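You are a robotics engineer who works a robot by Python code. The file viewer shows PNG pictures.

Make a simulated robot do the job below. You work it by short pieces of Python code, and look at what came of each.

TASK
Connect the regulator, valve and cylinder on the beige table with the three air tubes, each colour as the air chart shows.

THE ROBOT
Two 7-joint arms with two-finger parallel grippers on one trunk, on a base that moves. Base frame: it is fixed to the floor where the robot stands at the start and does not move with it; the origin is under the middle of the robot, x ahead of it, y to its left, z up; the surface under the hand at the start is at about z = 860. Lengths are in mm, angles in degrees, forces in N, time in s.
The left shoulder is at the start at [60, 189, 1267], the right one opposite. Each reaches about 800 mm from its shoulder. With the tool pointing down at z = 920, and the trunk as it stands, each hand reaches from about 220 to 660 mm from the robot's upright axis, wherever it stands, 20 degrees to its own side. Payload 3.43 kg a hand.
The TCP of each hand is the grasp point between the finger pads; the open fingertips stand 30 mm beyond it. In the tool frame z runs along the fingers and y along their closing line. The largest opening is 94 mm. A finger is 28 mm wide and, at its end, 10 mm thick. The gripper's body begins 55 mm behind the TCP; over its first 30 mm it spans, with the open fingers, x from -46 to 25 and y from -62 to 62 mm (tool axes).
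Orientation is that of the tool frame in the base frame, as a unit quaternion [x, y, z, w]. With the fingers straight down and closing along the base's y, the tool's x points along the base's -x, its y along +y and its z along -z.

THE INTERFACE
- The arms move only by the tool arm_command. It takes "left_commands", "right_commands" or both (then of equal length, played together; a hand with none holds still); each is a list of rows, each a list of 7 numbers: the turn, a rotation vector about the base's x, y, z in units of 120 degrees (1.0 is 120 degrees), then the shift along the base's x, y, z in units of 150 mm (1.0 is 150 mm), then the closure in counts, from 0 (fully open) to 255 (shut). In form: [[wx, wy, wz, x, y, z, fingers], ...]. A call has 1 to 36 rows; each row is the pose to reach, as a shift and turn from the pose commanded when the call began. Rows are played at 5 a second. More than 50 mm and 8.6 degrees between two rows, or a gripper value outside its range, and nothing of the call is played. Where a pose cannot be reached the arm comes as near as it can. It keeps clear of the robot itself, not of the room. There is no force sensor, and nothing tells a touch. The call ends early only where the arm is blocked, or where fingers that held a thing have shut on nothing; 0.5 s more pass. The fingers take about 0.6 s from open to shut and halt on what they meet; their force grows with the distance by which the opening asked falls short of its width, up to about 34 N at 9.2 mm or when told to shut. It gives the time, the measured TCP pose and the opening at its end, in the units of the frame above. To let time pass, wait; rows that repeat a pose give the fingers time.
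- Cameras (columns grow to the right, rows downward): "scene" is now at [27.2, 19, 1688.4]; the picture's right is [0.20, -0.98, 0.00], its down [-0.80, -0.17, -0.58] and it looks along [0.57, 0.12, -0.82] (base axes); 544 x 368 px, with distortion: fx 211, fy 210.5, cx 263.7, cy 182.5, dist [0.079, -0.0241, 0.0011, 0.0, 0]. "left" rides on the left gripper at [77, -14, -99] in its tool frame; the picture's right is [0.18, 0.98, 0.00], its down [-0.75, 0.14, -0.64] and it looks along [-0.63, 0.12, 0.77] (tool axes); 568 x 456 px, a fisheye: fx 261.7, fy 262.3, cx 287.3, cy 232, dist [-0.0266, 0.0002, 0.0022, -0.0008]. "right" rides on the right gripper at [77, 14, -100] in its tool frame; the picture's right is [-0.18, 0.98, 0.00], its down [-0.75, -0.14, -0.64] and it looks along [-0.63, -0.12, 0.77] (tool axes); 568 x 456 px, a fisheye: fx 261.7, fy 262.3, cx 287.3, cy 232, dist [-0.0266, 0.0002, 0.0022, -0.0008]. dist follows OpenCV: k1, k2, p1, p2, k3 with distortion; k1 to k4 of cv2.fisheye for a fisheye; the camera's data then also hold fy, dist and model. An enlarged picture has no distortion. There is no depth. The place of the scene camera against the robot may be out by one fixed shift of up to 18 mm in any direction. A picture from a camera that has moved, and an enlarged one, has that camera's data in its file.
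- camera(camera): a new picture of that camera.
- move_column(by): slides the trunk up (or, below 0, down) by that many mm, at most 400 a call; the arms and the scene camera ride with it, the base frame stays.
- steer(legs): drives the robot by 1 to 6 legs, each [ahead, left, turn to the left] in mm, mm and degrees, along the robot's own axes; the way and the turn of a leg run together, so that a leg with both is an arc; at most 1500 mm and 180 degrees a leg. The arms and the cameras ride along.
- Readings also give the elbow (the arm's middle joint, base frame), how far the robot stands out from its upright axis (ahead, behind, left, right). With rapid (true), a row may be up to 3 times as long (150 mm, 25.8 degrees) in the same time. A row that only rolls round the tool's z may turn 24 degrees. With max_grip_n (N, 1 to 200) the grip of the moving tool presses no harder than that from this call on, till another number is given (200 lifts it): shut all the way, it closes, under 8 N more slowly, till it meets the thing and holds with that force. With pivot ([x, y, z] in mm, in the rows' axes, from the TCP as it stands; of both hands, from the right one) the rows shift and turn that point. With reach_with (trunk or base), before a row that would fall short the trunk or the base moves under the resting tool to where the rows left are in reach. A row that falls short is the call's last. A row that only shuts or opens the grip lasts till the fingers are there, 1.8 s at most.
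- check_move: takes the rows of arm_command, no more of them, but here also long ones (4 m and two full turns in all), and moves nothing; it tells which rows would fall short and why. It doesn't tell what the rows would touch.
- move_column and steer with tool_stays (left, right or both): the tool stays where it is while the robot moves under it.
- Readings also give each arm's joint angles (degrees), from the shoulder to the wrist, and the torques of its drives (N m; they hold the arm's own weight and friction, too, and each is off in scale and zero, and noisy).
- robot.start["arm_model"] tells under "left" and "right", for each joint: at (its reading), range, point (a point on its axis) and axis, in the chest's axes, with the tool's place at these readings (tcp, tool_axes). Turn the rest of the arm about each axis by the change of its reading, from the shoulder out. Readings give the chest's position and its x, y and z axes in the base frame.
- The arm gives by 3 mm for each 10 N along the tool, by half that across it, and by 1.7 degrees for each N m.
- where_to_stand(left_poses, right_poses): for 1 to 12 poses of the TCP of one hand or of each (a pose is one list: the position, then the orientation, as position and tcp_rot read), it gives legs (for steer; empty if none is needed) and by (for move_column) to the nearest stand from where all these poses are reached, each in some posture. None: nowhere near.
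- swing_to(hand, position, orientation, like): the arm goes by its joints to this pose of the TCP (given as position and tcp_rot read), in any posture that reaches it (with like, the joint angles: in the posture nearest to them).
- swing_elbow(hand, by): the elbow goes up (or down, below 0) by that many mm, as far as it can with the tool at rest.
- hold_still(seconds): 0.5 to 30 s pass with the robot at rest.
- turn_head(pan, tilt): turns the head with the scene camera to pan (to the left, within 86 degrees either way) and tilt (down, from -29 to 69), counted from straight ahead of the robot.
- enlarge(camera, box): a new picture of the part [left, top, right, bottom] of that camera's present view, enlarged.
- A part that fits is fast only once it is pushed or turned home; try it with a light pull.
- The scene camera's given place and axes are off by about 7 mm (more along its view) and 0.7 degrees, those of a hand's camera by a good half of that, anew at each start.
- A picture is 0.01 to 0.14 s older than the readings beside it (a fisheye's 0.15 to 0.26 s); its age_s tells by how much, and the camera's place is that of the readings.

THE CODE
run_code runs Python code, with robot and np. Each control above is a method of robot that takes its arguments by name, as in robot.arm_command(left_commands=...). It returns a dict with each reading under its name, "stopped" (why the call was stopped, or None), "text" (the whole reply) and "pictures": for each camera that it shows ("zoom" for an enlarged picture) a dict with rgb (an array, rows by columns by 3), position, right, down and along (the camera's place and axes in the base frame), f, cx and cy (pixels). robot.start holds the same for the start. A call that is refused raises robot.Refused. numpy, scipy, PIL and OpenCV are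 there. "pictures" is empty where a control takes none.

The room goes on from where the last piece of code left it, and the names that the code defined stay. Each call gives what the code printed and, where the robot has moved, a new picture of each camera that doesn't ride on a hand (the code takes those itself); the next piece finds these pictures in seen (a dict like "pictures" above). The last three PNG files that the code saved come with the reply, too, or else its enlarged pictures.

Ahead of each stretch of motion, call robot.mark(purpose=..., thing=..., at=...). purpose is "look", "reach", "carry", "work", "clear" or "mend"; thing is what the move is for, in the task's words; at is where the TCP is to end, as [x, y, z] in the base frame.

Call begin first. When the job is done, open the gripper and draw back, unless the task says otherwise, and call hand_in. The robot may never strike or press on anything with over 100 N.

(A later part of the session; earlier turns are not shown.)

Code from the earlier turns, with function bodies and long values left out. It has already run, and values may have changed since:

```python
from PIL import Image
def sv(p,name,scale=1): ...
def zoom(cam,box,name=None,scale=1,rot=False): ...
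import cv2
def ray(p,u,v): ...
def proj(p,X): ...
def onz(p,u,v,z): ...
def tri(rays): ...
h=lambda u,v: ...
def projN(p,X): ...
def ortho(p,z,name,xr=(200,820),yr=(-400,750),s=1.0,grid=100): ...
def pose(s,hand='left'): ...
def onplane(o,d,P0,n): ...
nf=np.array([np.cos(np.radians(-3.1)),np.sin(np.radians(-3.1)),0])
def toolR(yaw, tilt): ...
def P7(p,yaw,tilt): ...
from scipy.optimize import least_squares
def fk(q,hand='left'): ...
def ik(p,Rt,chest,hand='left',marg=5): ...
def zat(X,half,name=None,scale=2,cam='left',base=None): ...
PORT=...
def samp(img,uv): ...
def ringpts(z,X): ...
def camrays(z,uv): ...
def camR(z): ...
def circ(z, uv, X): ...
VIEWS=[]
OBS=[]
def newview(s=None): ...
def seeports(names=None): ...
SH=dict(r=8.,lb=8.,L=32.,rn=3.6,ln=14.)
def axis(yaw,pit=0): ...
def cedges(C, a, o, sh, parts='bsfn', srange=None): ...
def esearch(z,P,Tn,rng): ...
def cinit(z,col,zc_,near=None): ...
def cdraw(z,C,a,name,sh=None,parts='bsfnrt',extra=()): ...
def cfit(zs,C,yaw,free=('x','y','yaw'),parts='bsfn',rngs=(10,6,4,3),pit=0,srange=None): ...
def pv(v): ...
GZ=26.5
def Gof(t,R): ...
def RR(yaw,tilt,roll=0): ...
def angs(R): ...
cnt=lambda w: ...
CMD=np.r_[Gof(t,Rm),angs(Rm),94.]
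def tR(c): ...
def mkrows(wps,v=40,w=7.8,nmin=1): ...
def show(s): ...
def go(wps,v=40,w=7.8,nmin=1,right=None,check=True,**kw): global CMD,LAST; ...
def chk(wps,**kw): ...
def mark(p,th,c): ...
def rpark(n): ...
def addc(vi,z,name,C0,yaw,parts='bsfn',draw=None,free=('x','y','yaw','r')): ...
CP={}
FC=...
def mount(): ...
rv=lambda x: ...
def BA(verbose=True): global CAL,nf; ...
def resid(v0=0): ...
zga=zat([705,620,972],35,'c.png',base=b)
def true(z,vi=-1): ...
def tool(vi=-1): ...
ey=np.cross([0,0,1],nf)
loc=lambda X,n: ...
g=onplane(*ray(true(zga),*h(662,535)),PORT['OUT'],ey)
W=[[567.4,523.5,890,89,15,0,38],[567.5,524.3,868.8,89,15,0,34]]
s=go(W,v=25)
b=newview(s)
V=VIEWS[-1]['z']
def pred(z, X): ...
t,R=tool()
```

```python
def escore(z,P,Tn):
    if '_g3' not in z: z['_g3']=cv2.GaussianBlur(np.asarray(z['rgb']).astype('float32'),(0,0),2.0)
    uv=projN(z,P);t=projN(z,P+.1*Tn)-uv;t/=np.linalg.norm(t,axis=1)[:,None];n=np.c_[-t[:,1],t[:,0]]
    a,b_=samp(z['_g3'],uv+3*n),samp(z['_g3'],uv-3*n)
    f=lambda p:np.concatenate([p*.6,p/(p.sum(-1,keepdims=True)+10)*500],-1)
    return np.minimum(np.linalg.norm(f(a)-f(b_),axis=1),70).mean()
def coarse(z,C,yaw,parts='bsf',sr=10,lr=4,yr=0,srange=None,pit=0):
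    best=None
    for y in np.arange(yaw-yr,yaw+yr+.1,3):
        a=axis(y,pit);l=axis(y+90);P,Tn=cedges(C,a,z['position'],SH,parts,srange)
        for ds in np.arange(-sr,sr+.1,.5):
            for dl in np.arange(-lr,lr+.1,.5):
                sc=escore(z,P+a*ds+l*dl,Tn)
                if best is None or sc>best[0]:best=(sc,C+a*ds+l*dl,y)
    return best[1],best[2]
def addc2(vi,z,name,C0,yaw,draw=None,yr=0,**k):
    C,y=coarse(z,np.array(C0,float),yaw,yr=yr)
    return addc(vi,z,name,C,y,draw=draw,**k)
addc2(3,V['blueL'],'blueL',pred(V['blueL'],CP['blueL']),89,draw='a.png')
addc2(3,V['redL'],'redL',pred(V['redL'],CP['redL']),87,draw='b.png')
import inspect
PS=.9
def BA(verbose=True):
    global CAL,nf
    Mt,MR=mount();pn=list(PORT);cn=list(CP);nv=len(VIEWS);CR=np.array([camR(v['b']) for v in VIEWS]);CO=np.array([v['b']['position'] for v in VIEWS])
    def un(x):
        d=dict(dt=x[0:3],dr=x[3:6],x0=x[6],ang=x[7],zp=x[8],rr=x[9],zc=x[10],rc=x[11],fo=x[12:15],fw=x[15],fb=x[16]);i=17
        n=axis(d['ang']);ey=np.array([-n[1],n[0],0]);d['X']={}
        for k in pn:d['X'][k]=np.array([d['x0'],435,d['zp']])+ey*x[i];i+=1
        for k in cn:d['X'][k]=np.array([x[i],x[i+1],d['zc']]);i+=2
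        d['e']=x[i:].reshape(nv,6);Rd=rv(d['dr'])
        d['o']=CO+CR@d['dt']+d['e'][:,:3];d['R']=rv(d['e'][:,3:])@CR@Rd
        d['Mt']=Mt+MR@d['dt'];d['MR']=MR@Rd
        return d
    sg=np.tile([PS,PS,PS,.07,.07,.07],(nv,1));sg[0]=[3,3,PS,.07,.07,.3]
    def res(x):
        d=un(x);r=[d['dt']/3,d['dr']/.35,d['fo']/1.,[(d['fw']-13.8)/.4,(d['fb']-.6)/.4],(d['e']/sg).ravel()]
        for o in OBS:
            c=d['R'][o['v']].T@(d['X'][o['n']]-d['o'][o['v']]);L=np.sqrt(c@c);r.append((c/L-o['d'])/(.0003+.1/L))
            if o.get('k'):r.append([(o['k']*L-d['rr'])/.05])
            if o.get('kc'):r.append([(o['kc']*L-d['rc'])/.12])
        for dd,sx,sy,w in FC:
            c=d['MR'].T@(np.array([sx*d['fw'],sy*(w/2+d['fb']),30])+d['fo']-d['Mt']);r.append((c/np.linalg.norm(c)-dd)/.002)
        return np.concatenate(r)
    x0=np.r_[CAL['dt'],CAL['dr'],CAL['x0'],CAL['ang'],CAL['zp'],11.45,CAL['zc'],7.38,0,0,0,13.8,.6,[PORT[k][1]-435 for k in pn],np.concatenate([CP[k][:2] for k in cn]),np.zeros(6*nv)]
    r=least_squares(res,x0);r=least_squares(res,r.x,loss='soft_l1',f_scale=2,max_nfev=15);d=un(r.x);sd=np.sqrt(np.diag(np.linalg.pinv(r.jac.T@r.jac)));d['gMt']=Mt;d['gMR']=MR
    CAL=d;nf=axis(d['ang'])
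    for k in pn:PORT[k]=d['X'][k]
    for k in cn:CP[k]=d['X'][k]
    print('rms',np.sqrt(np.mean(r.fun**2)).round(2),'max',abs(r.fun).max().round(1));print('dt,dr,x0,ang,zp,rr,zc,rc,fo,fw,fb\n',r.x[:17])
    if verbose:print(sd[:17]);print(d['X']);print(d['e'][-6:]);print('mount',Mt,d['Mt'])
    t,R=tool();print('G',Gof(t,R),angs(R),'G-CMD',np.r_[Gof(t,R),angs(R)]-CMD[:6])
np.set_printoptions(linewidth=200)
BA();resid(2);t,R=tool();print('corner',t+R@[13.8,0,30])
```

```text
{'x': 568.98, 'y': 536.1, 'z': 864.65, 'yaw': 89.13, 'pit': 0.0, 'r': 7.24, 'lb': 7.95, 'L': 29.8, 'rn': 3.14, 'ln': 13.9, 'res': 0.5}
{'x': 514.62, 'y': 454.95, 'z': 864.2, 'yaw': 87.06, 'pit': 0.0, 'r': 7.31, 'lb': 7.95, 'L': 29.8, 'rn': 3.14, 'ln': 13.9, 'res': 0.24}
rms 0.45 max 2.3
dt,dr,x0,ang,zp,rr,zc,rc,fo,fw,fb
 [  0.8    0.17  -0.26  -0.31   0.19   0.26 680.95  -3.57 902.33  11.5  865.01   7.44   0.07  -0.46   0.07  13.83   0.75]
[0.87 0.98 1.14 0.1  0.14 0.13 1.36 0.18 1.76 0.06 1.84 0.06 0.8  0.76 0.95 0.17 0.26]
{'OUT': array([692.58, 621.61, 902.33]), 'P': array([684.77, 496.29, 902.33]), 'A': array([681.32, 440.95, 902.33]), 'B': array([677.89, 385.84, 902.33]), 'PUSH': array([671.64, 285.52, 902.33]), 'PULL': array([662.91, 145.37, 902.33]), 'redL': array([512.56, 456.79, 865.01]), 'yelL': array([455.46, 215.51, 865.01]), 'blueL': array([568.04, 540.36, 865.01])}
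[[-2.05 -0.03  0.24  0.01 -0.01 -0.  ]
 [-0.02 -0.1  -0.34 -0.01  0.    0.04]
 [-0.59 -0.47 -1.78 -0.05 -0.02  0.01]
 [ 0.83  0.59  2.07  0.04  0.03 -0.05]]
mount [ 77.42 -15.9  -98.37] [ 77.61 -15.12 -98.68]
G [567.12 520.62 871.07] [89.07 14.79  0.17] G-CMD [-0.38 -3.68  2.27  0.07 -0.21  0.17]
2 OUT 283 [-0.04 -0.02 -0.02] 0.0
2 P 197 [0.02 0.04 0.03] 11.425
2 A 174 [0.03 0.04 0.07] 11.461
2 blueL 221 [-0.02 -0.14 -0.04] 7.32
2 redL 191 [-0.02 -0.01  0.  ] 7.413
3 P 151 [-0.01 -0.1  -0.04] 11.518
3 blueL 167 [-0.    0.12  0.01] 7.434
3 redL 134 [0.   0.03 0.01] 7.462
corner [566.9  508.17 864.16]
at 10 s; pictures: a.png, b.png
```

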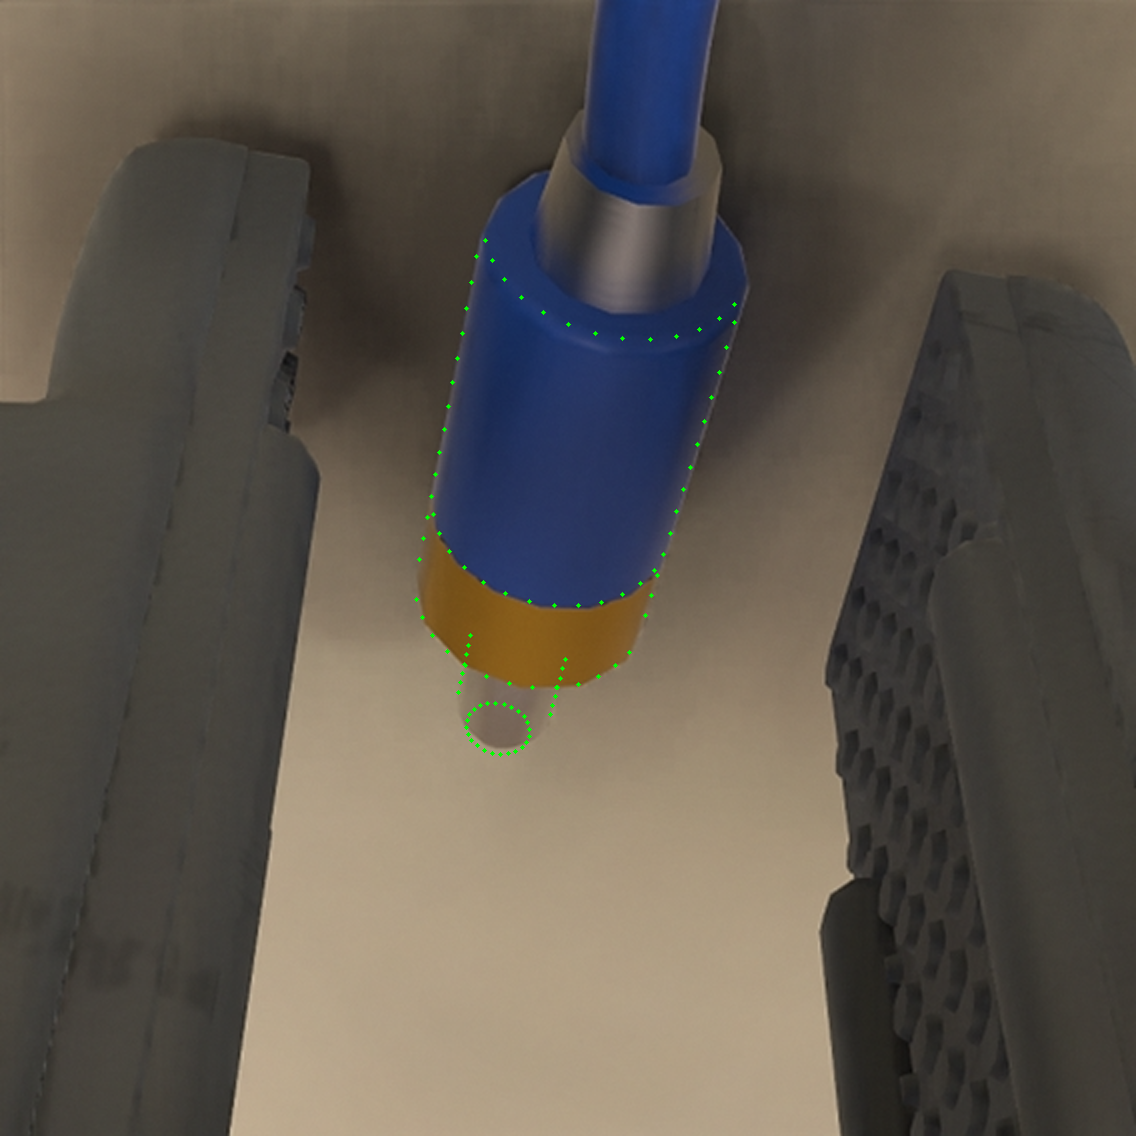

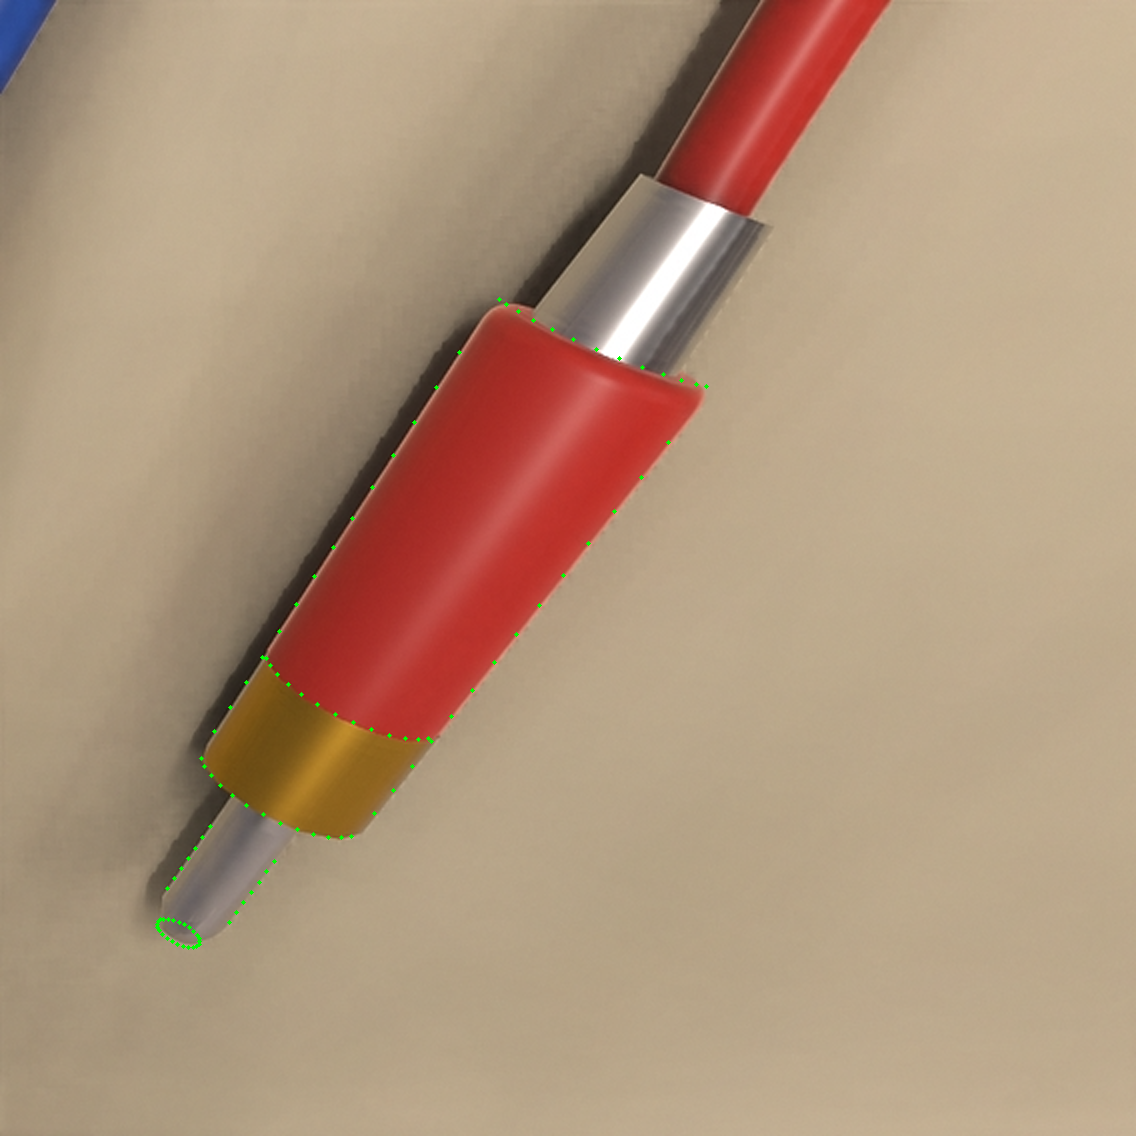

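```python
FC+=[(camrays(z,np.array([h(*uv)]))[0],sx,sy,w) for z,uv,sx,sy,w in[(V['blueL'],(310,160),1,-1,34.),(V['blueL'],(945,268),1,1,34.)]]
OFF=dict(OUT=180,P=55,A=0,B=-55,PUSH=-155,PULL=-295);PS=1.1
def BA(verbose=True):
    global CAL,nf
    Mt,MR=mount();pn=list(PORT);cn=list(CP);nv=len(VIEWS);CR=np.array([camR(v['b']) for v in VIEWS]);CO=np.array([v['b']['position'] for v in VIEWS])
    names=pn+cn;iv=np.array([o['v'] for o in OBS]);ix=np.array([names.index(o['n']) for o in OBS]);D=np.array([o['d'] for o in OBS]);K=np.array([o.get('k') or 0 for o in OBS]);KC=np.array([o.get('kc') or 0 for o in OBS])
    FD=np.array([f[0] for f in FC]);FS=np.array([f[1:] for f in FC],float);off=np.array([OFF[k] for k in pn])
    def un(x):
        d=dict(dt=x[0:3],dr=x[3:6],x0=x[6],ang=x[7],zp=x[8],rr=x[9],zc=x[10],rc=x[11],fo=x[12:15],fw=x[15],fb=x[16]);i=17
        n=axis(d['ang']);ey=np.array([-n[1],n[0],0]);d['X']={}
        for k in pn:d['X'][k]=np.array([d['x0'],435,d['zp']])+ey*x[i];i+=1
        for k in cn:d['X'][k]=np.array([x[i],x[i+1],d['zc']]);i+=2
        d['e']=x[i:].reshape(nv,6);Rd=rv(d['dr'])
        d['o']=CO+CR@d['dt']+d['e'][:,:3];d['R']=rv(d['e'][:,3:])@CR@Rd
        d['Mt']=Mt+MR@d['dt'];d['MR']=MR@Rd
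        return d
    sg=np.tile([PS,PS,PS,.08,.08,.08],(nv,1));sg[0]=[3,3,PS,.07,.07,.3]
    for j,v in enumerate(VIEWS):
        if v.get('load'):sg[j]*=4
    def res(x):
        d=un(x);sp=x[17:23]-off;r=[d['dt']/3,d['dr']/.35,d['fo']/1.,[(d['fw']-13.8)/.4,(d['fb']-.6)/.4],(d['e']/sg).ravel(),(sp-sp.mean())/.1]
        X=np.array([d['X'][k] for k in names]);c=np.einsum('nij,ni->nj',d['R'][iv],X[ix]-d['o'][iv]);L=np.linalg.norm(c,axis=1)
        r+=[((c/L[:,None]-D)/(.0003+.1/L)[:,None]).ravel(),((K*L-d['rr'])/.05)[K>0],((KC*L-d['rc'])/.12)[KC>0]]
        c=(np.c_[FS[:,0]*d['fw'],FS[:,1]*(FS[:,2]/2+d['fb']),np.full(len(FS),30)]+d['fo']-d['Mt'])@d['MR'];r.append(((c/np.linalg.norm(c,axis=1)[:,None]-FD)/.002).ravel())
        return np.concatenate(r)
    x0=np.r_[CAL['dt'],CAL['dr'],CAL['x0'],CAL['ang'],CAL['zp'],11.45,CAL['zc'],7.38,0,0,0,13.8,.6,[PORT[k][1]-435 for k in pn],np.concatenate([CP[k][:2] for k in cn]),np.zeros(6*nv)]
    r=least_squares(res,x0);r=least_squares(res,r.x,loss='soft_l1',f_scale=2,max_nfev=15);d=un(r.x);sd=np.sqrt(np.diag(np.linalg.pinv(r.jac.T@r.jac)));d['gMt']=Mt;d['gMR']=MR
    CAL=d;nf=axis(d['ang'])
    for k in pn:PORT[k]=d['X'][k]
    for k in cn:CP[k]=d['X'][k]
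    print('rms',np.sqrt(np.mean(r.fun**2)).round(2),'max',abs(r.fun).max().round(1),'x0,ang,zp,rr,zc,rc',r.x[6:12],'e',d['e'][-1])
    if verbose:print(r.x[:17]);print(sd[:17]);print(d['X']);print(d['e'][-6:]);print('mount',Mt,d['Mt'])
    t,R=tool();print('G',Gof(t,R),angs(R),'G-CMD',np.r_[Gof(t,R),angs(R)]-CMD[:6])
BA();t,R=tool();print('corner',t+R@[13.8,0,30])
for v in VIEWS:
    s_=v['s'];tt,RR_,_=fk(s_['left_joint angles']);CA=np.array(s_['chest axes']).T
    Rc=camR(v['b'])@CAL['gMR'].T
    print(np.array(s_['left_position']),CA@tt+s_['chest position'],v['b']['position']-Rc@CAL['gMt'])
```

```text
rms 0.42 max 2.5 x0,ang,zp,rr,zc,rc [679.89  -3.55 903.39  11.44 866.16   7.41] e [ 0.71  0.48  2.75  0.05  0.04 -0.06]
[  1.21   0.43   0.1   -0.29   0.16   0.25 679.89  -3.55 903.39  11.44 866.16   7.41  -0.14  -0.13   0.04  13.81   0.69]
[0.79 0.92 1.05 0.09 0.13 0.13 0.89 0.17 1.39 0.02 1.4  0.05 0.76 0.7  0.95 0.16 0.21]
{'OUT': array([691.4 , 620.78, 903.39]), 'P': array([683.68, 496.06, 903.39]), 'A': array([680.27, 441.1 , 903.39]), 'B': array([676.87, 386.23, 903.39]), 'PUSH': array([670.69, 286.41, 903.39]), 'PULL': array([662.03, 146.7 , 903.39]), 'redL': array([512.35, 456.86, 866.16]), 'yelL': array([455.48, 216.59, 866.16]), 'blueL': array([567.58, 540.01, 866.16])}
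[[-1.43  0.78  0.01  0.01 -0.    0.  ]
 [ 0.22 -0.13 -0.55 -0.01 -0.    0.04]
 [-0.75 -0.45 -1.42 -0.05 -0.02  0.02]
 [ 0.71  0.48  2.75  0.05  0.04 -0.06]]
mount [ 77.42 -15.9  -98.37] [ 77.26 -14.64 -98.57]
G [566.66 520.73 871.85] [89.06 14.8   0.18] G-CMD [-0.84 -3.57  3.05  0.06 -0.2   0.18]
corner [566.44 508.28 864.94]
[ 323.   260.5 1207.6] [ 321.74  259.72 1208.86] [ 324.23  260.06 1208.09]
[ 420.3  437.4 1109.7] [ 419.33  436.35 1109.02] [ 419.71  437.58 1108.33]
[563.  501.  960.4] [561.43 500.59 961.48] [564.18 501.01 961.67]
[567.2 514.1 895.2] [565.2  513.45 895.98] [565.75 513.25 894.62]
at 10 s; pictures: none, as the robot has not moved
```

```python
# relative motion between views 2 and 3 from dense table-plane and fixed features
d=CAL
def trial(free_int):
    idx=[o for o in OBS]
    Mt,MR=mount();pn=list(PORT);cn=list(CP);nv=len(VIEWS);CR=np.array([camR(v['b']) for v in VIEWS]);CO=np.array([v['b']['position'] for v in VIEWS])
    names=pn+cn;iv=np.array([o['v'] for o in OBS]);ix=np.array([names.index(o['n']) for o in OBS]);D=np.array([o['d'] for o in OBS]);K=np.array([o.get('k') or o.get('kc') or 0 for o in OBS])
    sg=np.tile([PS,PS,PS,.08,.08,.08],(nv,1));sg[0]=[3,3,PS,.07,.07,.3];off=np.array([OFF[k] for k in pn])
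    def res(x,out=False):
        n=axis(x[7]);ey=np.array([-n[1],n[0],0]);X=np.r_[np.array([x[6],435,x[8]])+ey*(off+x[9])[:,None],np.c_[x[14:20].reshape(3,2),np.full(3,x[10])]]
        e=x[20:].reshape(nv,6);o=CO+CR@x[:3]+e[:,:3];R=rv(e[:,3:])@CR@rv(x[3:6])
        D2=D/D[:,2:];D2=np.c_[D2[:,:2]*(1+x[11]/100)+x[12:14]/100,D2[:,2]];D2/=np.linalg.norm(D2,axis=1)[:,None]
        c=np.einsum('nij,ni->nj',R[iv],X[ix]-o[iv]);L=np.linalg.norm(c,axis=1)
        if out:return e,L*K
        return np.r_[(x[:3]-[1.8,.5,.3])/1.5,x[3:6]/.35,x[11:14]/free_int,(e/sg).ravel(),((c/L[:,None]-D2)/(.0003+.1/L)[:,None]).ravel()]
    x0=np.r_[np.zeros(6),680,-3.5,903,6,866,0,0,0,np.concatenate([CP[k][:2] for k in cn]),np.zeros(6*nv)]
    r=least_squares(res,x0);print('chi2',2*r.cost,r.x[:14]);print(*res(r.x,True),sep='\n')
trial(.001);trial(1.)
zs_=zat([567,520,866],14,'a.png',cam='scene')
```

```text
chi2 15.710632116484954 [  1.22   0.41   0.32  -0.31   0.2    0.17 679.79  -3.47 903.21   6.44 865.7    0.     0.    -0.  ]
[[-1.58  0.51 -0.04  0.01  0.   -0.01]
 [-0.01 -0.16 -0.62 -0.01  0.01  0.02]
 [-0.59 -0.44 -1.81 -0.03 -0.01  0.04]
 [ 0.81  0.53  2.46  0.05  0.03 -0.05]]
[ 0.    0.    0.    0.    0.   11.41 11.46 11.47 11.48 11.48  0.   11.34 11.38  7.52  7.41  7.37  7.5   7.28  7.37 11.44  7.4   7.42]
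chi2 15.636668515900087 [  1.24   0.48   0.4   -0.33   0.2    0.17 679.73  -3.47 903.28   6.52 865.78   0.04   0.03  -0.06]
[[-1.48  0.57 -0.11  0.01  0.   -0.02]
 [-0.   -0.17 -0.65 -0.    0.01  0.01]
 [-0.59 -0.44 -1.75 -0.03 -0.02  0.04]
 [ 0.79  0.53  2.51  0.05  0.03 -0.05]]
[ 0.    0.    0.    0.    0.   11.41 11.46 11.46 11.47 11.47  0.   11.34 11.38  7.51  7.4   7.37  7.5   7.28  7.37 11.44  7.4   7.42]
at 10 s; pictures: a.png
```

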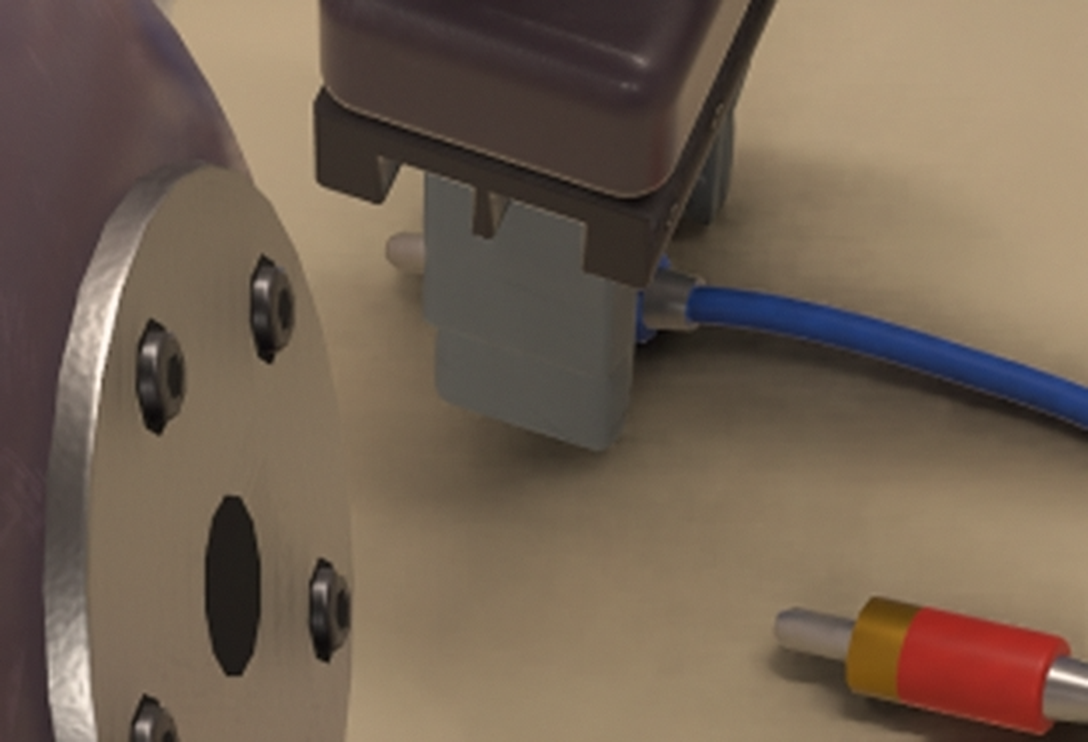

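```python
s=go([CMD+[.5,1.2,-4,0,0,0,0]])
b=newview(s);seeports(['P']);V=VIEWS[-1]['z'];vi=len(VIEWS)-1
V['blueL']=zat(CP['blueL']-axis(89)*10,55,base=b);V['redL']=zat(CP['redL']-axis(87)*10,55,base=b)
addc2(vi,V['blueL'],'blueL',pred(V['blueL'],CP['blueL']),89,draw='a.png')
addc2(vi,V['redL'],'redL',pred(V['redL'],CP['redL']),87)
BA();t,R=tool();print('corner',t+R@[13.8,0,30])
```

```text
t 10.3 stopped None G [567.49 522.63 867.47] ang [89.02 14.71  0.04] w 34.0 
  cmd [568.  525.5 864.8  89.   15.    0.   34. ] 
  q [13.8, 44.0, 20.7, 88.8, -33.2, 26.7, 105.5] tau [0.08, -10.25, -8.72, -3.07, -0.16, 0.07, -0.01] chest [96.2, 178.7, 1166.7]
P [683.58 494.47 905.48] 11.185 0.044 145
{'x': 570.07, 'y': 540.66, 'z': 865.33, 'yaw': 88.7, 'pit': 0.0, 'r': 7.3, 'lb': 7.95, 'L': 29.8, 'rn': 3.14, 'ln': 13.9, 'res': 0.3}
{'x': 514.57, 'y': 457.14, 'z': 865.35, 'yaw': 86.94, 'pit': 0.0, 'r': 7.47, 'lb': 7.95, 'L': 29.8, 'rn': 3.14, 'ln': 13.9, 'res': 0.23}
rms 0.41 max 2.7 x0,ang,zp,rr,zc,rc [679.97  -3.54 903.62  11.44 866.31   7.4 ] e [-0.4  -0.44 -0.33 -0.    0.01 -0.  ]
[  1.33   0.43   0.12  -0.31   0.16   0.24 679.97  -3.54 903.62  11.44 866.31   7.4   -0.04  -0.1    0.02  13.82   0.7 ]
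[0.77 0.91 1.04 0.08 0.13 0.13 0.83 0.17 1.31 0.02 1.31 0.04 0.75 0.68 0.95 0.16 0.21]
{'OUT': array([691.47, 621.02, 903.62]), 'P': array([683.76, 496.3 , 903.62]), 'A': array([680.36, 441.35, 903.62]), 'B': array([676.96, 386.47, 903.62]), 'PUSH': array([670.79, 286.65, 903.62]), 'PULL': array([662.15, 146.94, 903.62]), 'redL': array([512.47, 457.08, 866.31]), 'yelL': array([455.61, 216.8 , 866.31]), 'blueL': array([567.69, 540.26, 866.31])}
[[-1.44  0.82  0.07  0.01 -0.   -0.  ]
 [ 0.21 -0.07 -0.43 -0.01 -0.01  0.04]
 [-0.51 -0.26 -1.24 -0.05 -0.03  0.02]
 [ 0.95  0.69  2.93  0.05  0.03 -0.05]
 [-0.4  -0.44 -0.33 -0.    0.01 -0.  ]]
mount [ 77.64 -15.99 -98.39] [ 77.49 -14.61 -98.57]
G [567.65 521.57 867.19] [88.98 14.82  0.04] G-CMD [-0.35 -3.93  2.39 -0.02 -0.18  0.04]
corner [567.42 509.12 860.28]
at 10 s; pictures: scene, a.png
```

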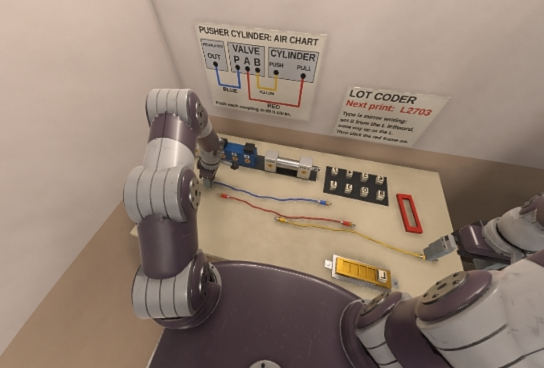

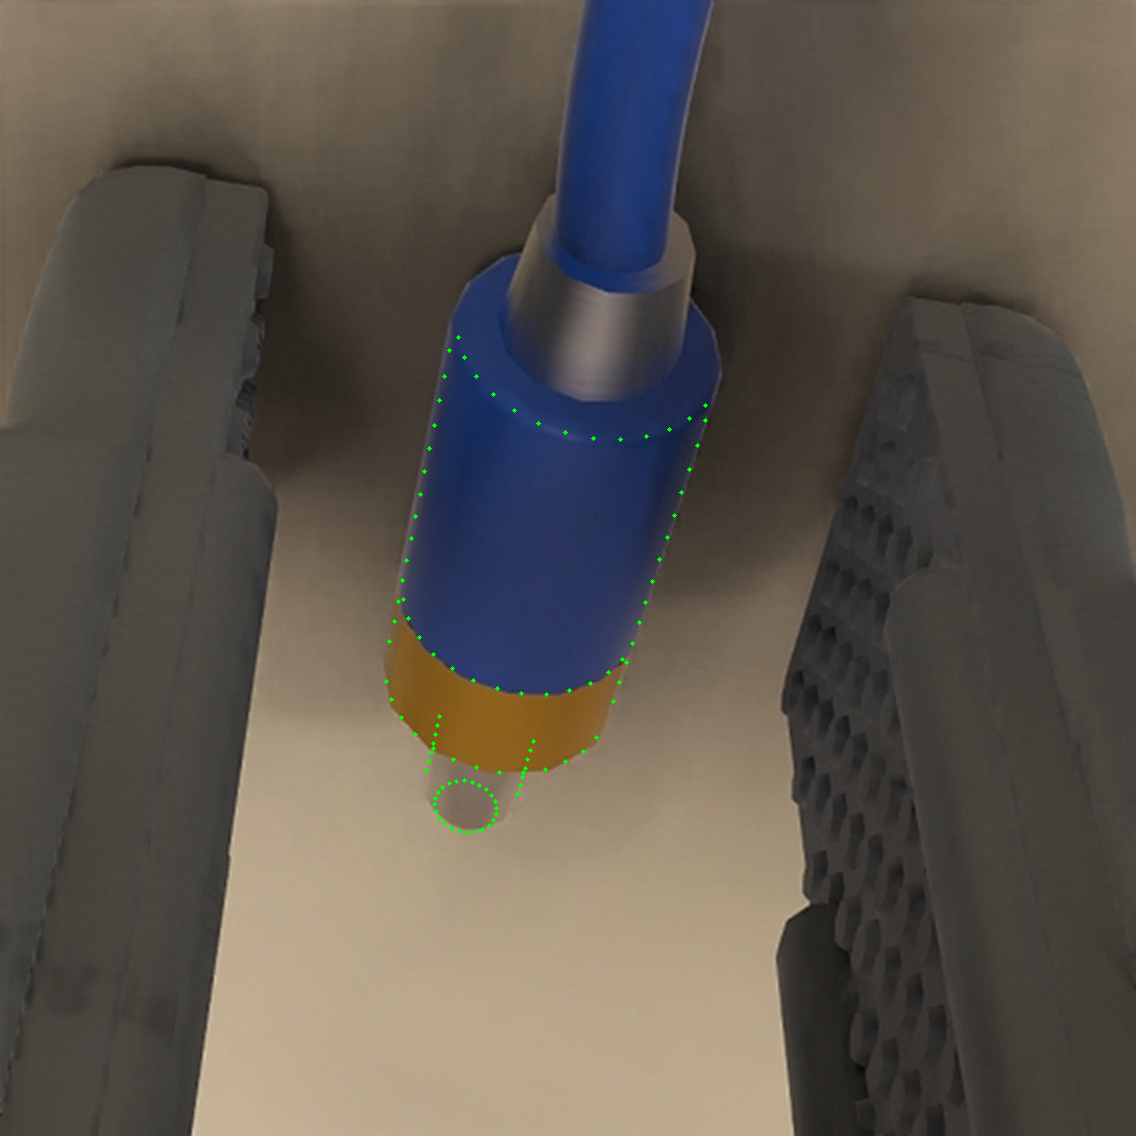

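```python
def grip(w):
    c=CMD.copy();c[6]=w;return go([c])
s=grip(0)
b=newview(s);seeports(['P']);V=VIEWS[-1]['z'];vi=len(VIEWS)-1
V['redL']=zat(CP['redL']-axis(87)*10,55,base=b)
addc2(vi,V['redL'],'redL',pred(V['redL'],CP['redL']),87)
BA(False)
HB=[240,150,330,240]
V['hand']=zoom('left',HB,'a.png',2)
```

```text
t 10.8 stopped None G [567.67 522.43 867.47] ang [89.   14.71 -0.12] w 13.6 
  cmd [568.  525.5 864.8  89.   15.    0.    0. ] 
  q [13.8, 44.0, 20.7, 88.7, -33.2, 26.7, 105.6] tau [-0.5, -9.61, -7.98, -2.6, 0.05, 0.07, 0.0] chest [96.0, 178.7, 1166.7]
P [683.59 493.6  905.9 ] 11.23 0.042 146
{'x': 513.72, 'y': 456.13, 'z': 865.51, 'yaw': 86.96, 'pit': 0.0, 'r': 7.53, 'lb': 7.95, 'L': 29.8, 'rn': 3.14, 'ln': 13.9, 'res': 0.24}
rms 0.41 max 2.9 x0,ang,zp,rr,zc,rc [680.02  -3.54 903.86  11.44 866.55   7.4 ] e [ 0.03  0.61 -0.81  0.    0.   -0.  ]
G [568.29 522.62 866.62] [88.98 14.82 -0.03] G-CMD [ 0.29 -2.88  1.82 -0.02 -0.18 -0.03]
at 11 s; pictures: scene, a.png
```

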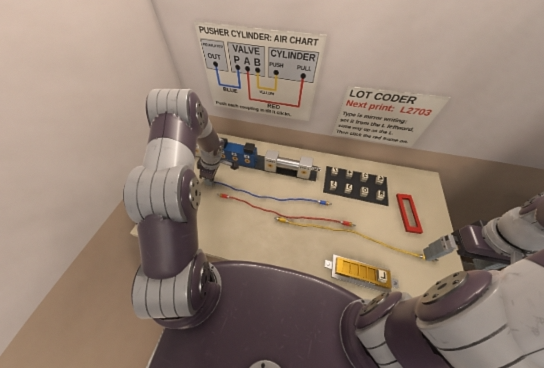

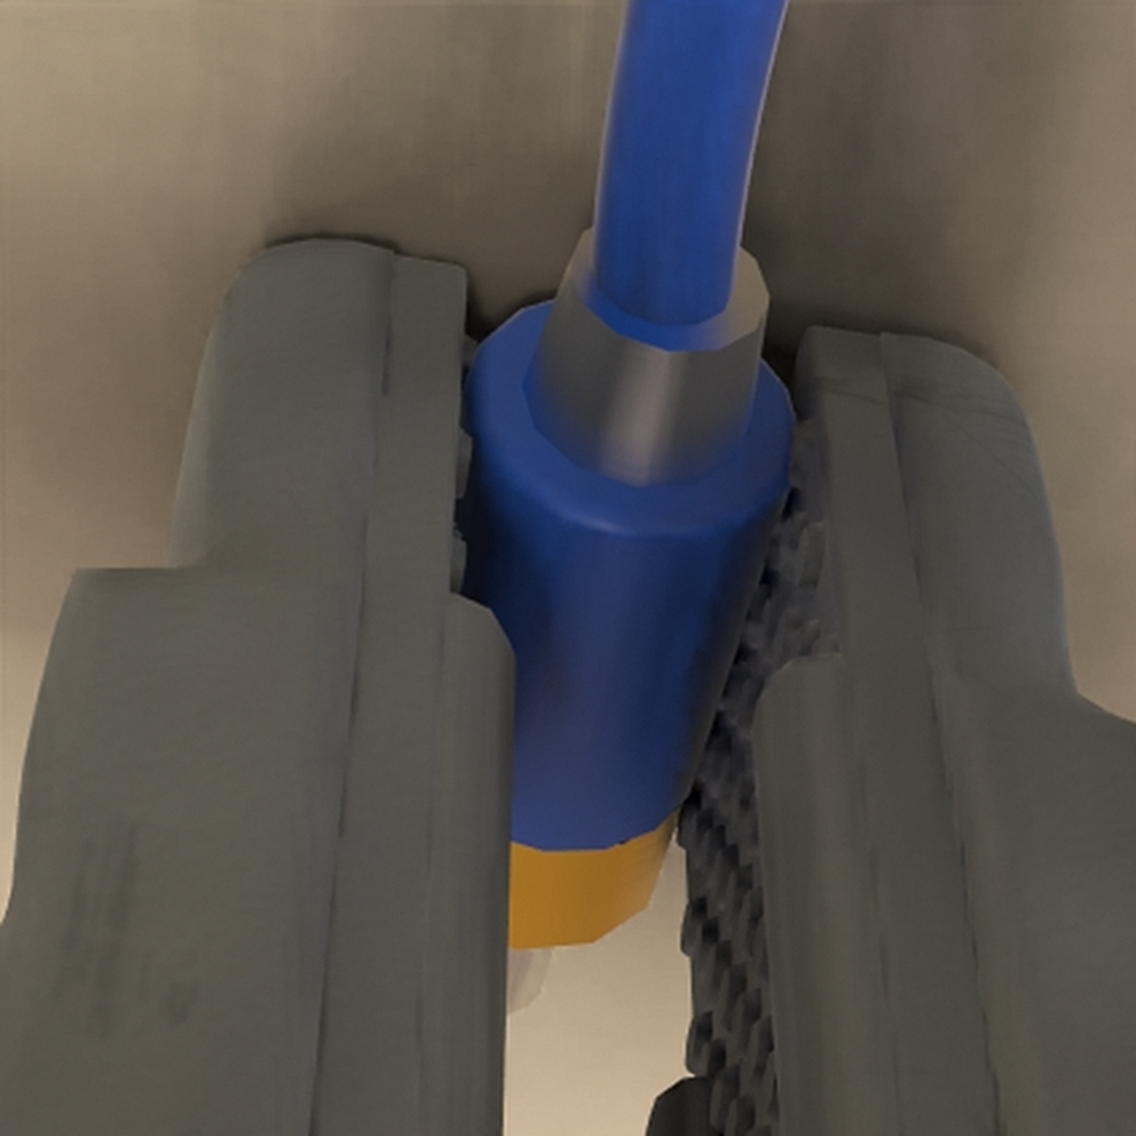

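```python
SH.update(rf1=4.95,rf2=4.15,lf=7.)
_ce=cedges
def cedges(C,a,o,sh,parts='bsfn',srange=None):
    P,Tn=_ce(C,a,o,sh,parts,srange);P=list(P);Tn=list(Tn)
    w=o-C;w=w-a*(w@a);w/=np.linalg.norm(w);u=np.cross(a,w)
    def arc(r,s,t0,t1,n):
        for t in np.radians(np.linspace(t0,t1,n)):P.append(C+a*s+r*(np.cos(t)*w+np.sin(t)*u));Tn.append(-np.sin(t)*w+np.cos(t)*u)
    if 'F' in parts: arc(sh['rf1'],-sh['L'],-75,75,13);arc(sh['rf2'],-sh['L']-sh['lf'],-75,75,9)
    if 'R' in parts: arc(sh['r']-.3,-sh['L']+.3,95,135,5);arc(sh['r']-.3,-sh['L']+.3,-135,-95,5)
    return np.array(P),np.array(Tn)
for n,y in(('blueL',89),('redL',87)):
    z=true(VIEWS[4]['z'][n],4);g=cfit([z],CP[n],y,free=('x','y','yaw','r','L','lf','rf1','lb'),parts='bsfF',rngs=(6,4,3));pv(g);cdraw(z,g['C'],axis(g['yaw']),n+'.png',g,parts='bsfFRt')
```

```text
{'x': 567.74, 'y': 540.0, 'z': 866.55, 'yaw': 88.76, 'pit': 0.0, 'r': 7.27, 'lb': 7.85, 'L': 29.52, 'rn': 3.14, 'ln': 13.9, 'rf1': 4.41, 'rf2': 4.15, 'lf': 7.57, 'res': 0.26}
{'x': 512.55, 'y': 456.92, 'z': 866.55, 'yaw': 87.0, 'pit': 0.0, 'r': 7.43, 'lb': 7.96, 'L': 29.94, 'rn': 3.14, 'ln': 13.9, 'rf1': 6.83, 'rf2': 4.15, 'lf': 7.04, 'res': 0.22}
at 11 s; pictures: blueL.png, redL.png
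```

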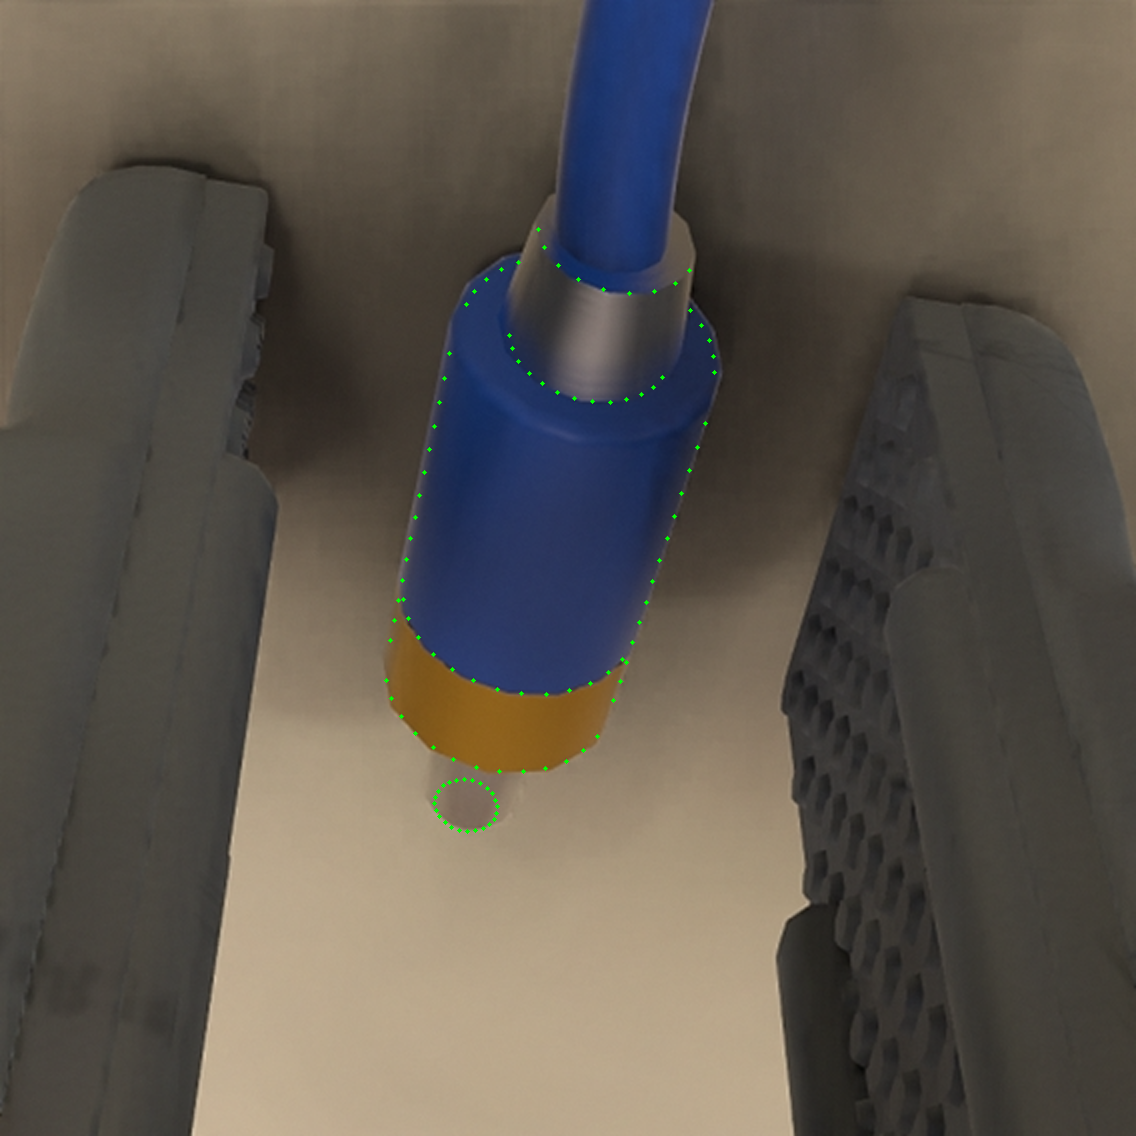

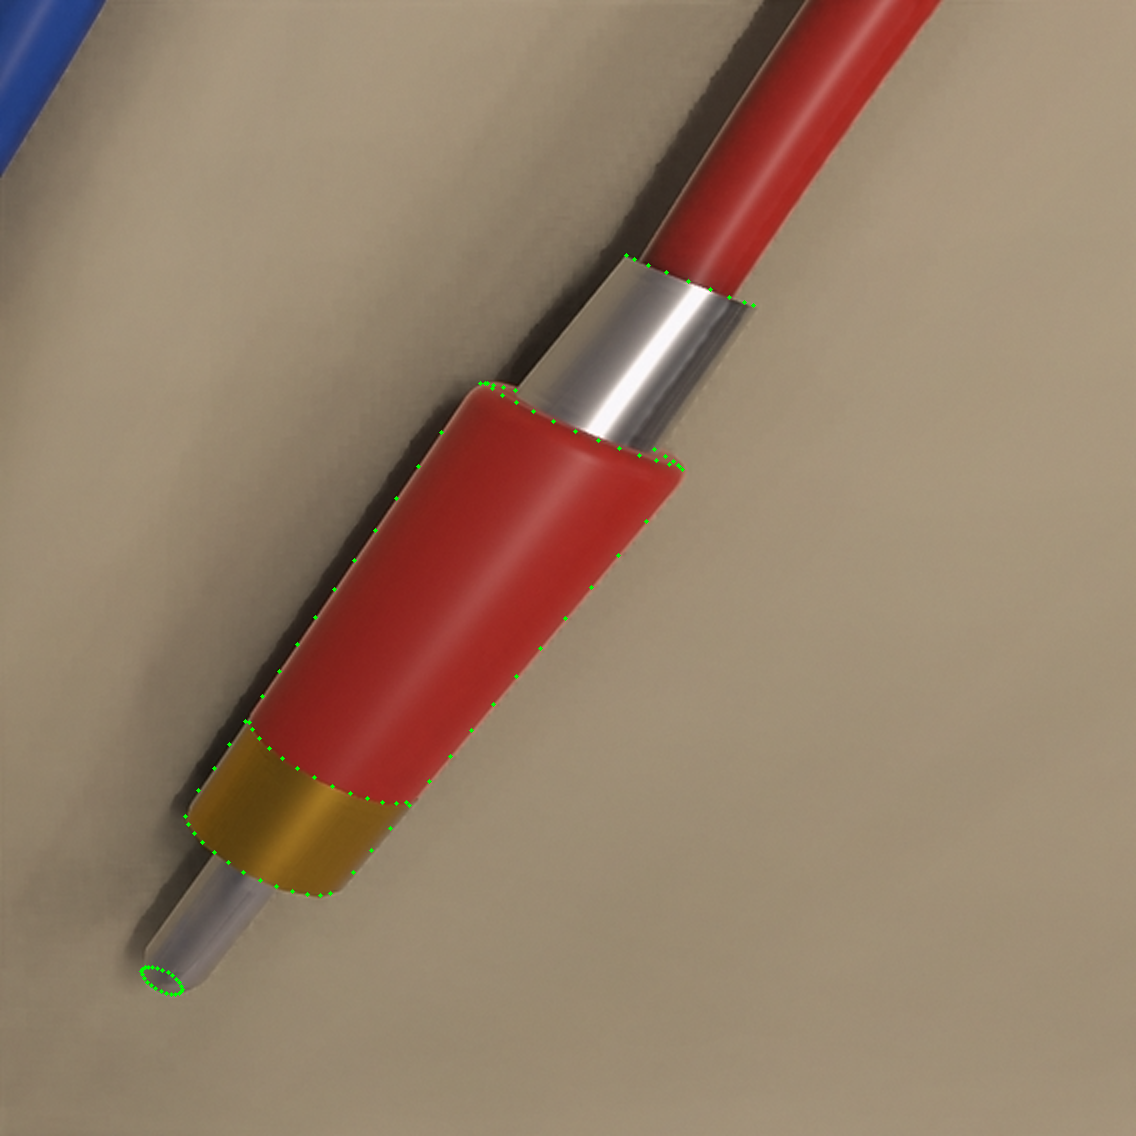

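```python
SH.update(L=29.94,lb=7.96,lf=7.02,r=7.36)
z=true(VIEWS[4]['z']['blueL'],4);g=cfit([z],CP['blueL'],89,free=('x','y','yaw','rf1','rf2'),parts='bsfF',rngs=(6,4,3));pv(g);SH.update(rf1=g['rf1'],rf2=g['rf2'])
TILT=15
def handpic(z):
    R=RR(0,TILT);t=-R[:,2]*GZ-R@CAL['fo'];Rc=R@CAL['MR'];q=dict(z);q.update(position=t+R@CAL['Mt'],right=Rc[:,0],down=Rc[:,1],along=Rc[:,2]);return q
def hand2w(vi=-1):
    t,R=tool(vi);return Gof(t,R),R@RR(0,TILT).T
def inhand(z,x0,zmid,name='a.png',rngs=(12,7,4,3)):
    q=handpic(z)
    def geo(x):
        a=axis(x[2],x[3]);return np.array([0,x[1],zmid])+a*x[0],a
    def ed(x): return cedges(*geo(x),q['position'],SH,'bsfF')
    def vis(P):
        uv=projN(q,P)*2;return uv[:,0]>np.where(uv[:,1]>570,528,500)
    x=np.array(x0,float);best=None
    for ds in np.arange(-4,4.1,.5):
        for dp in np.arange(-9,9.1,1.5):
            xx=x+[ds,0,0,dp];P,Tn=cedges(*geo(xx),q['position'],SH,'sfF');m=vis(P);sc=escore(q,P[m],Tn[m])
            if best is None or sc>best[0]:best=(sc,xx)
    x=best[1]
    for rng in rngs:
        P,Tn=ed(x);m=vis(P);e,n=esearch(q,P[m],Tn[m],rng)
        r=least_squares(lambda x:((projN(q,ed(x)[0][m])-e)*n).sum(1),x,loss='cauchy',f_scale=rng/4);x=r.x
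    C,a=geo(x);cdraw(q,C,a,name,parts='bsfFt');print('in hand: shoulder,y,yaw,pitch',x,'res',np.median(abs(r.fun)).round(2),'tip',C+a*14)
    return dict(x=x,C=C,a=a,zmid=zmid)
G,Rh=hand2w();zm=CAL['zc']-G[2];print('zmid',zm,'level pitch',np.degrees(np.arcsin((Rh.T@axis(89))[2])),'shoulder',Rh.T@(CP['blueL']-G))
IH=inhand(V['hand'],[17.7,0,0,0],zm)
```

```text
{'x': 567.73, 'y': 539.94, 'z': 866.55, 'yaw': 88.74, 'pit': 0.0, 'r': 7.36, 'lb': 7.96, 'L': 29.94, 'rn': 3.14, 'ln': 13.9, 'rf1': 4.71, 'rf2': 4.16, 'lf': 7.02, 'res': 0.35}
zmid -0.07255711988557323 level pitch 0.1831632189052554 shoulder [17.5   0.88 -0.02]
in hand: shoulder,y,yaw,pitch [17.55  0.08 -0.22  0.58] res 0.56 tip [31.55 -0.04  0.25]
at 11 s; pictures: a.png
```

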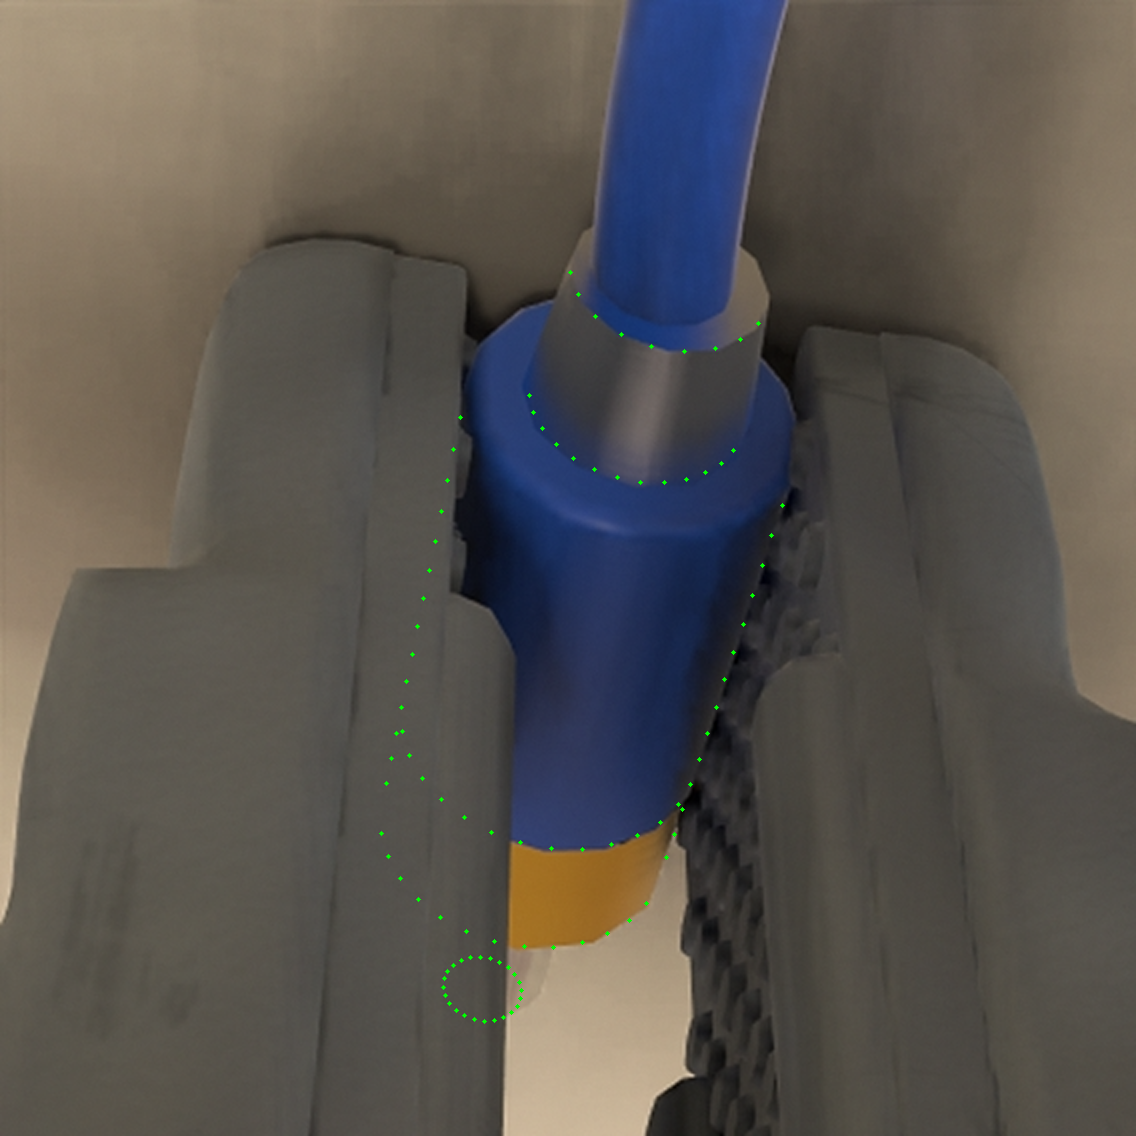

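```python
DOFF=np.array([0,-3,2,0,-.18,0])   # measured minus commanded
def pre(n,gap,ih):
    yaw=CAL['ang']-ih['x'][2];tilt=TILT-ih['x'][3];Rh=RR(yaw,tilt)@RR(0,TILT).T
    G=PORT[n]-nf*gap-Rh@(ih['C']+ih['a']*14)
    return np.r_[np.r_[G,yaw,tilt,0]-DOFF,0]
E=pre('OUT',15,IH)
W=[[569,532,884,86,15,0,0],[592,600,902,35,15,0,0],E]
chk(W)
mark('carry','blue air tube to regulator OUT',E)
s=go(W,v=30)
b=newview(s);sv(b,'l.png',2);seeports(['P','A','B']);V=VIEWS[-1]['z'];BA(False)
V['hand']=zoom('left',HB);IH=inhand(V['hand'],IH['x'],IH['zmid'])
def pdraw(z,n,name,ih=None):
    q=true(z);im=cv2.resize(np.asarray(z['rgb']).astype('uint8'),None,fx=2,fy=2,interpolation=cv2.INTER_CUBIC);ey=np.cross([0,0,1],nf)
    th=np.linspace(0,2*np.pi,48,endpoint=False)[:,None]
    for r_ in(CAL['rr'],3.7):
        for u,v in projN(q,PORT[n]+r_*(np.cos(th)*ey+np.sin(th)*np.array([0,0,1]))):cv2.circle(im,(int(round(2*u+.5)),int(round(2*v+.5))),1,(0,255,0),-1)
    Image.fromarray(im).save(name)
def err(n,ih):
    G,Rh=hand2w();tip=G+Rh@(ih['C']+ih['a']*14);a=Rh@ih['a'];e=np.r_[loc(tip,n),np.degrees(np.arctan2(a[1],a[0]))-CAL['ang'],np.degrees(np.arcsin(a[2]))]
    print('tip rel. to port (in,left,up), yaw, pitch:',e);return e
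V['tgt']=zat(PORT['OUT'],50,base=b);pdraw(V['tgt'],'OUT','b.png');e=err('OUT',IH)
```

```text
14 every row is in reach
t 14.2 stopped None G [643.11 625.16 903.44] ang [-3.14 14.48 -0.18] w 13.6 
  cmd [645.04 626.69 901.93  -3.32  14.6    0.     0.  ] 
  q [31.9, 57.1, 3.8, 75.4, 15.5, 32.6, -46.7] tau [-0.41, -12.63, -10.24, -4.49, 0.0, -0.21, 0.01] chest [96.2, 179.2, 1166.7]
P [683.73 495.08 904.17] 11.433 0.038 214
A [680.35 440.33 904.47] 11.427 0.044 247
B [676.97 385.68 904.76] 11.427 0.047 287
rms 0.4 max 3.0 x0,ang,zp,rr,zc,rc [680.36  -3.54 904.01  11.45 866.7    7.4 ] e [-0.46 -0.35 -0.25 -0.01  0.01 -0.02]
G [644.03 625.24 903.23] [-2.99 14.55 -0.16] G-CMD [-1.01 -1.46  1.3   0.33 -0.05 -0.16]
in hand: shoulder,y,yaw,pitch [17.58 -0.09  0.1   0.9 ] res 0.71 tip [31.57 -0.03  0.42]
tip rel. to port (in,left,up), yaw, pitch: [-16.45   1.78  -0.61   0.66   0.44]
at 17 s; pictures: scene, l.png, a.png, b.png
```

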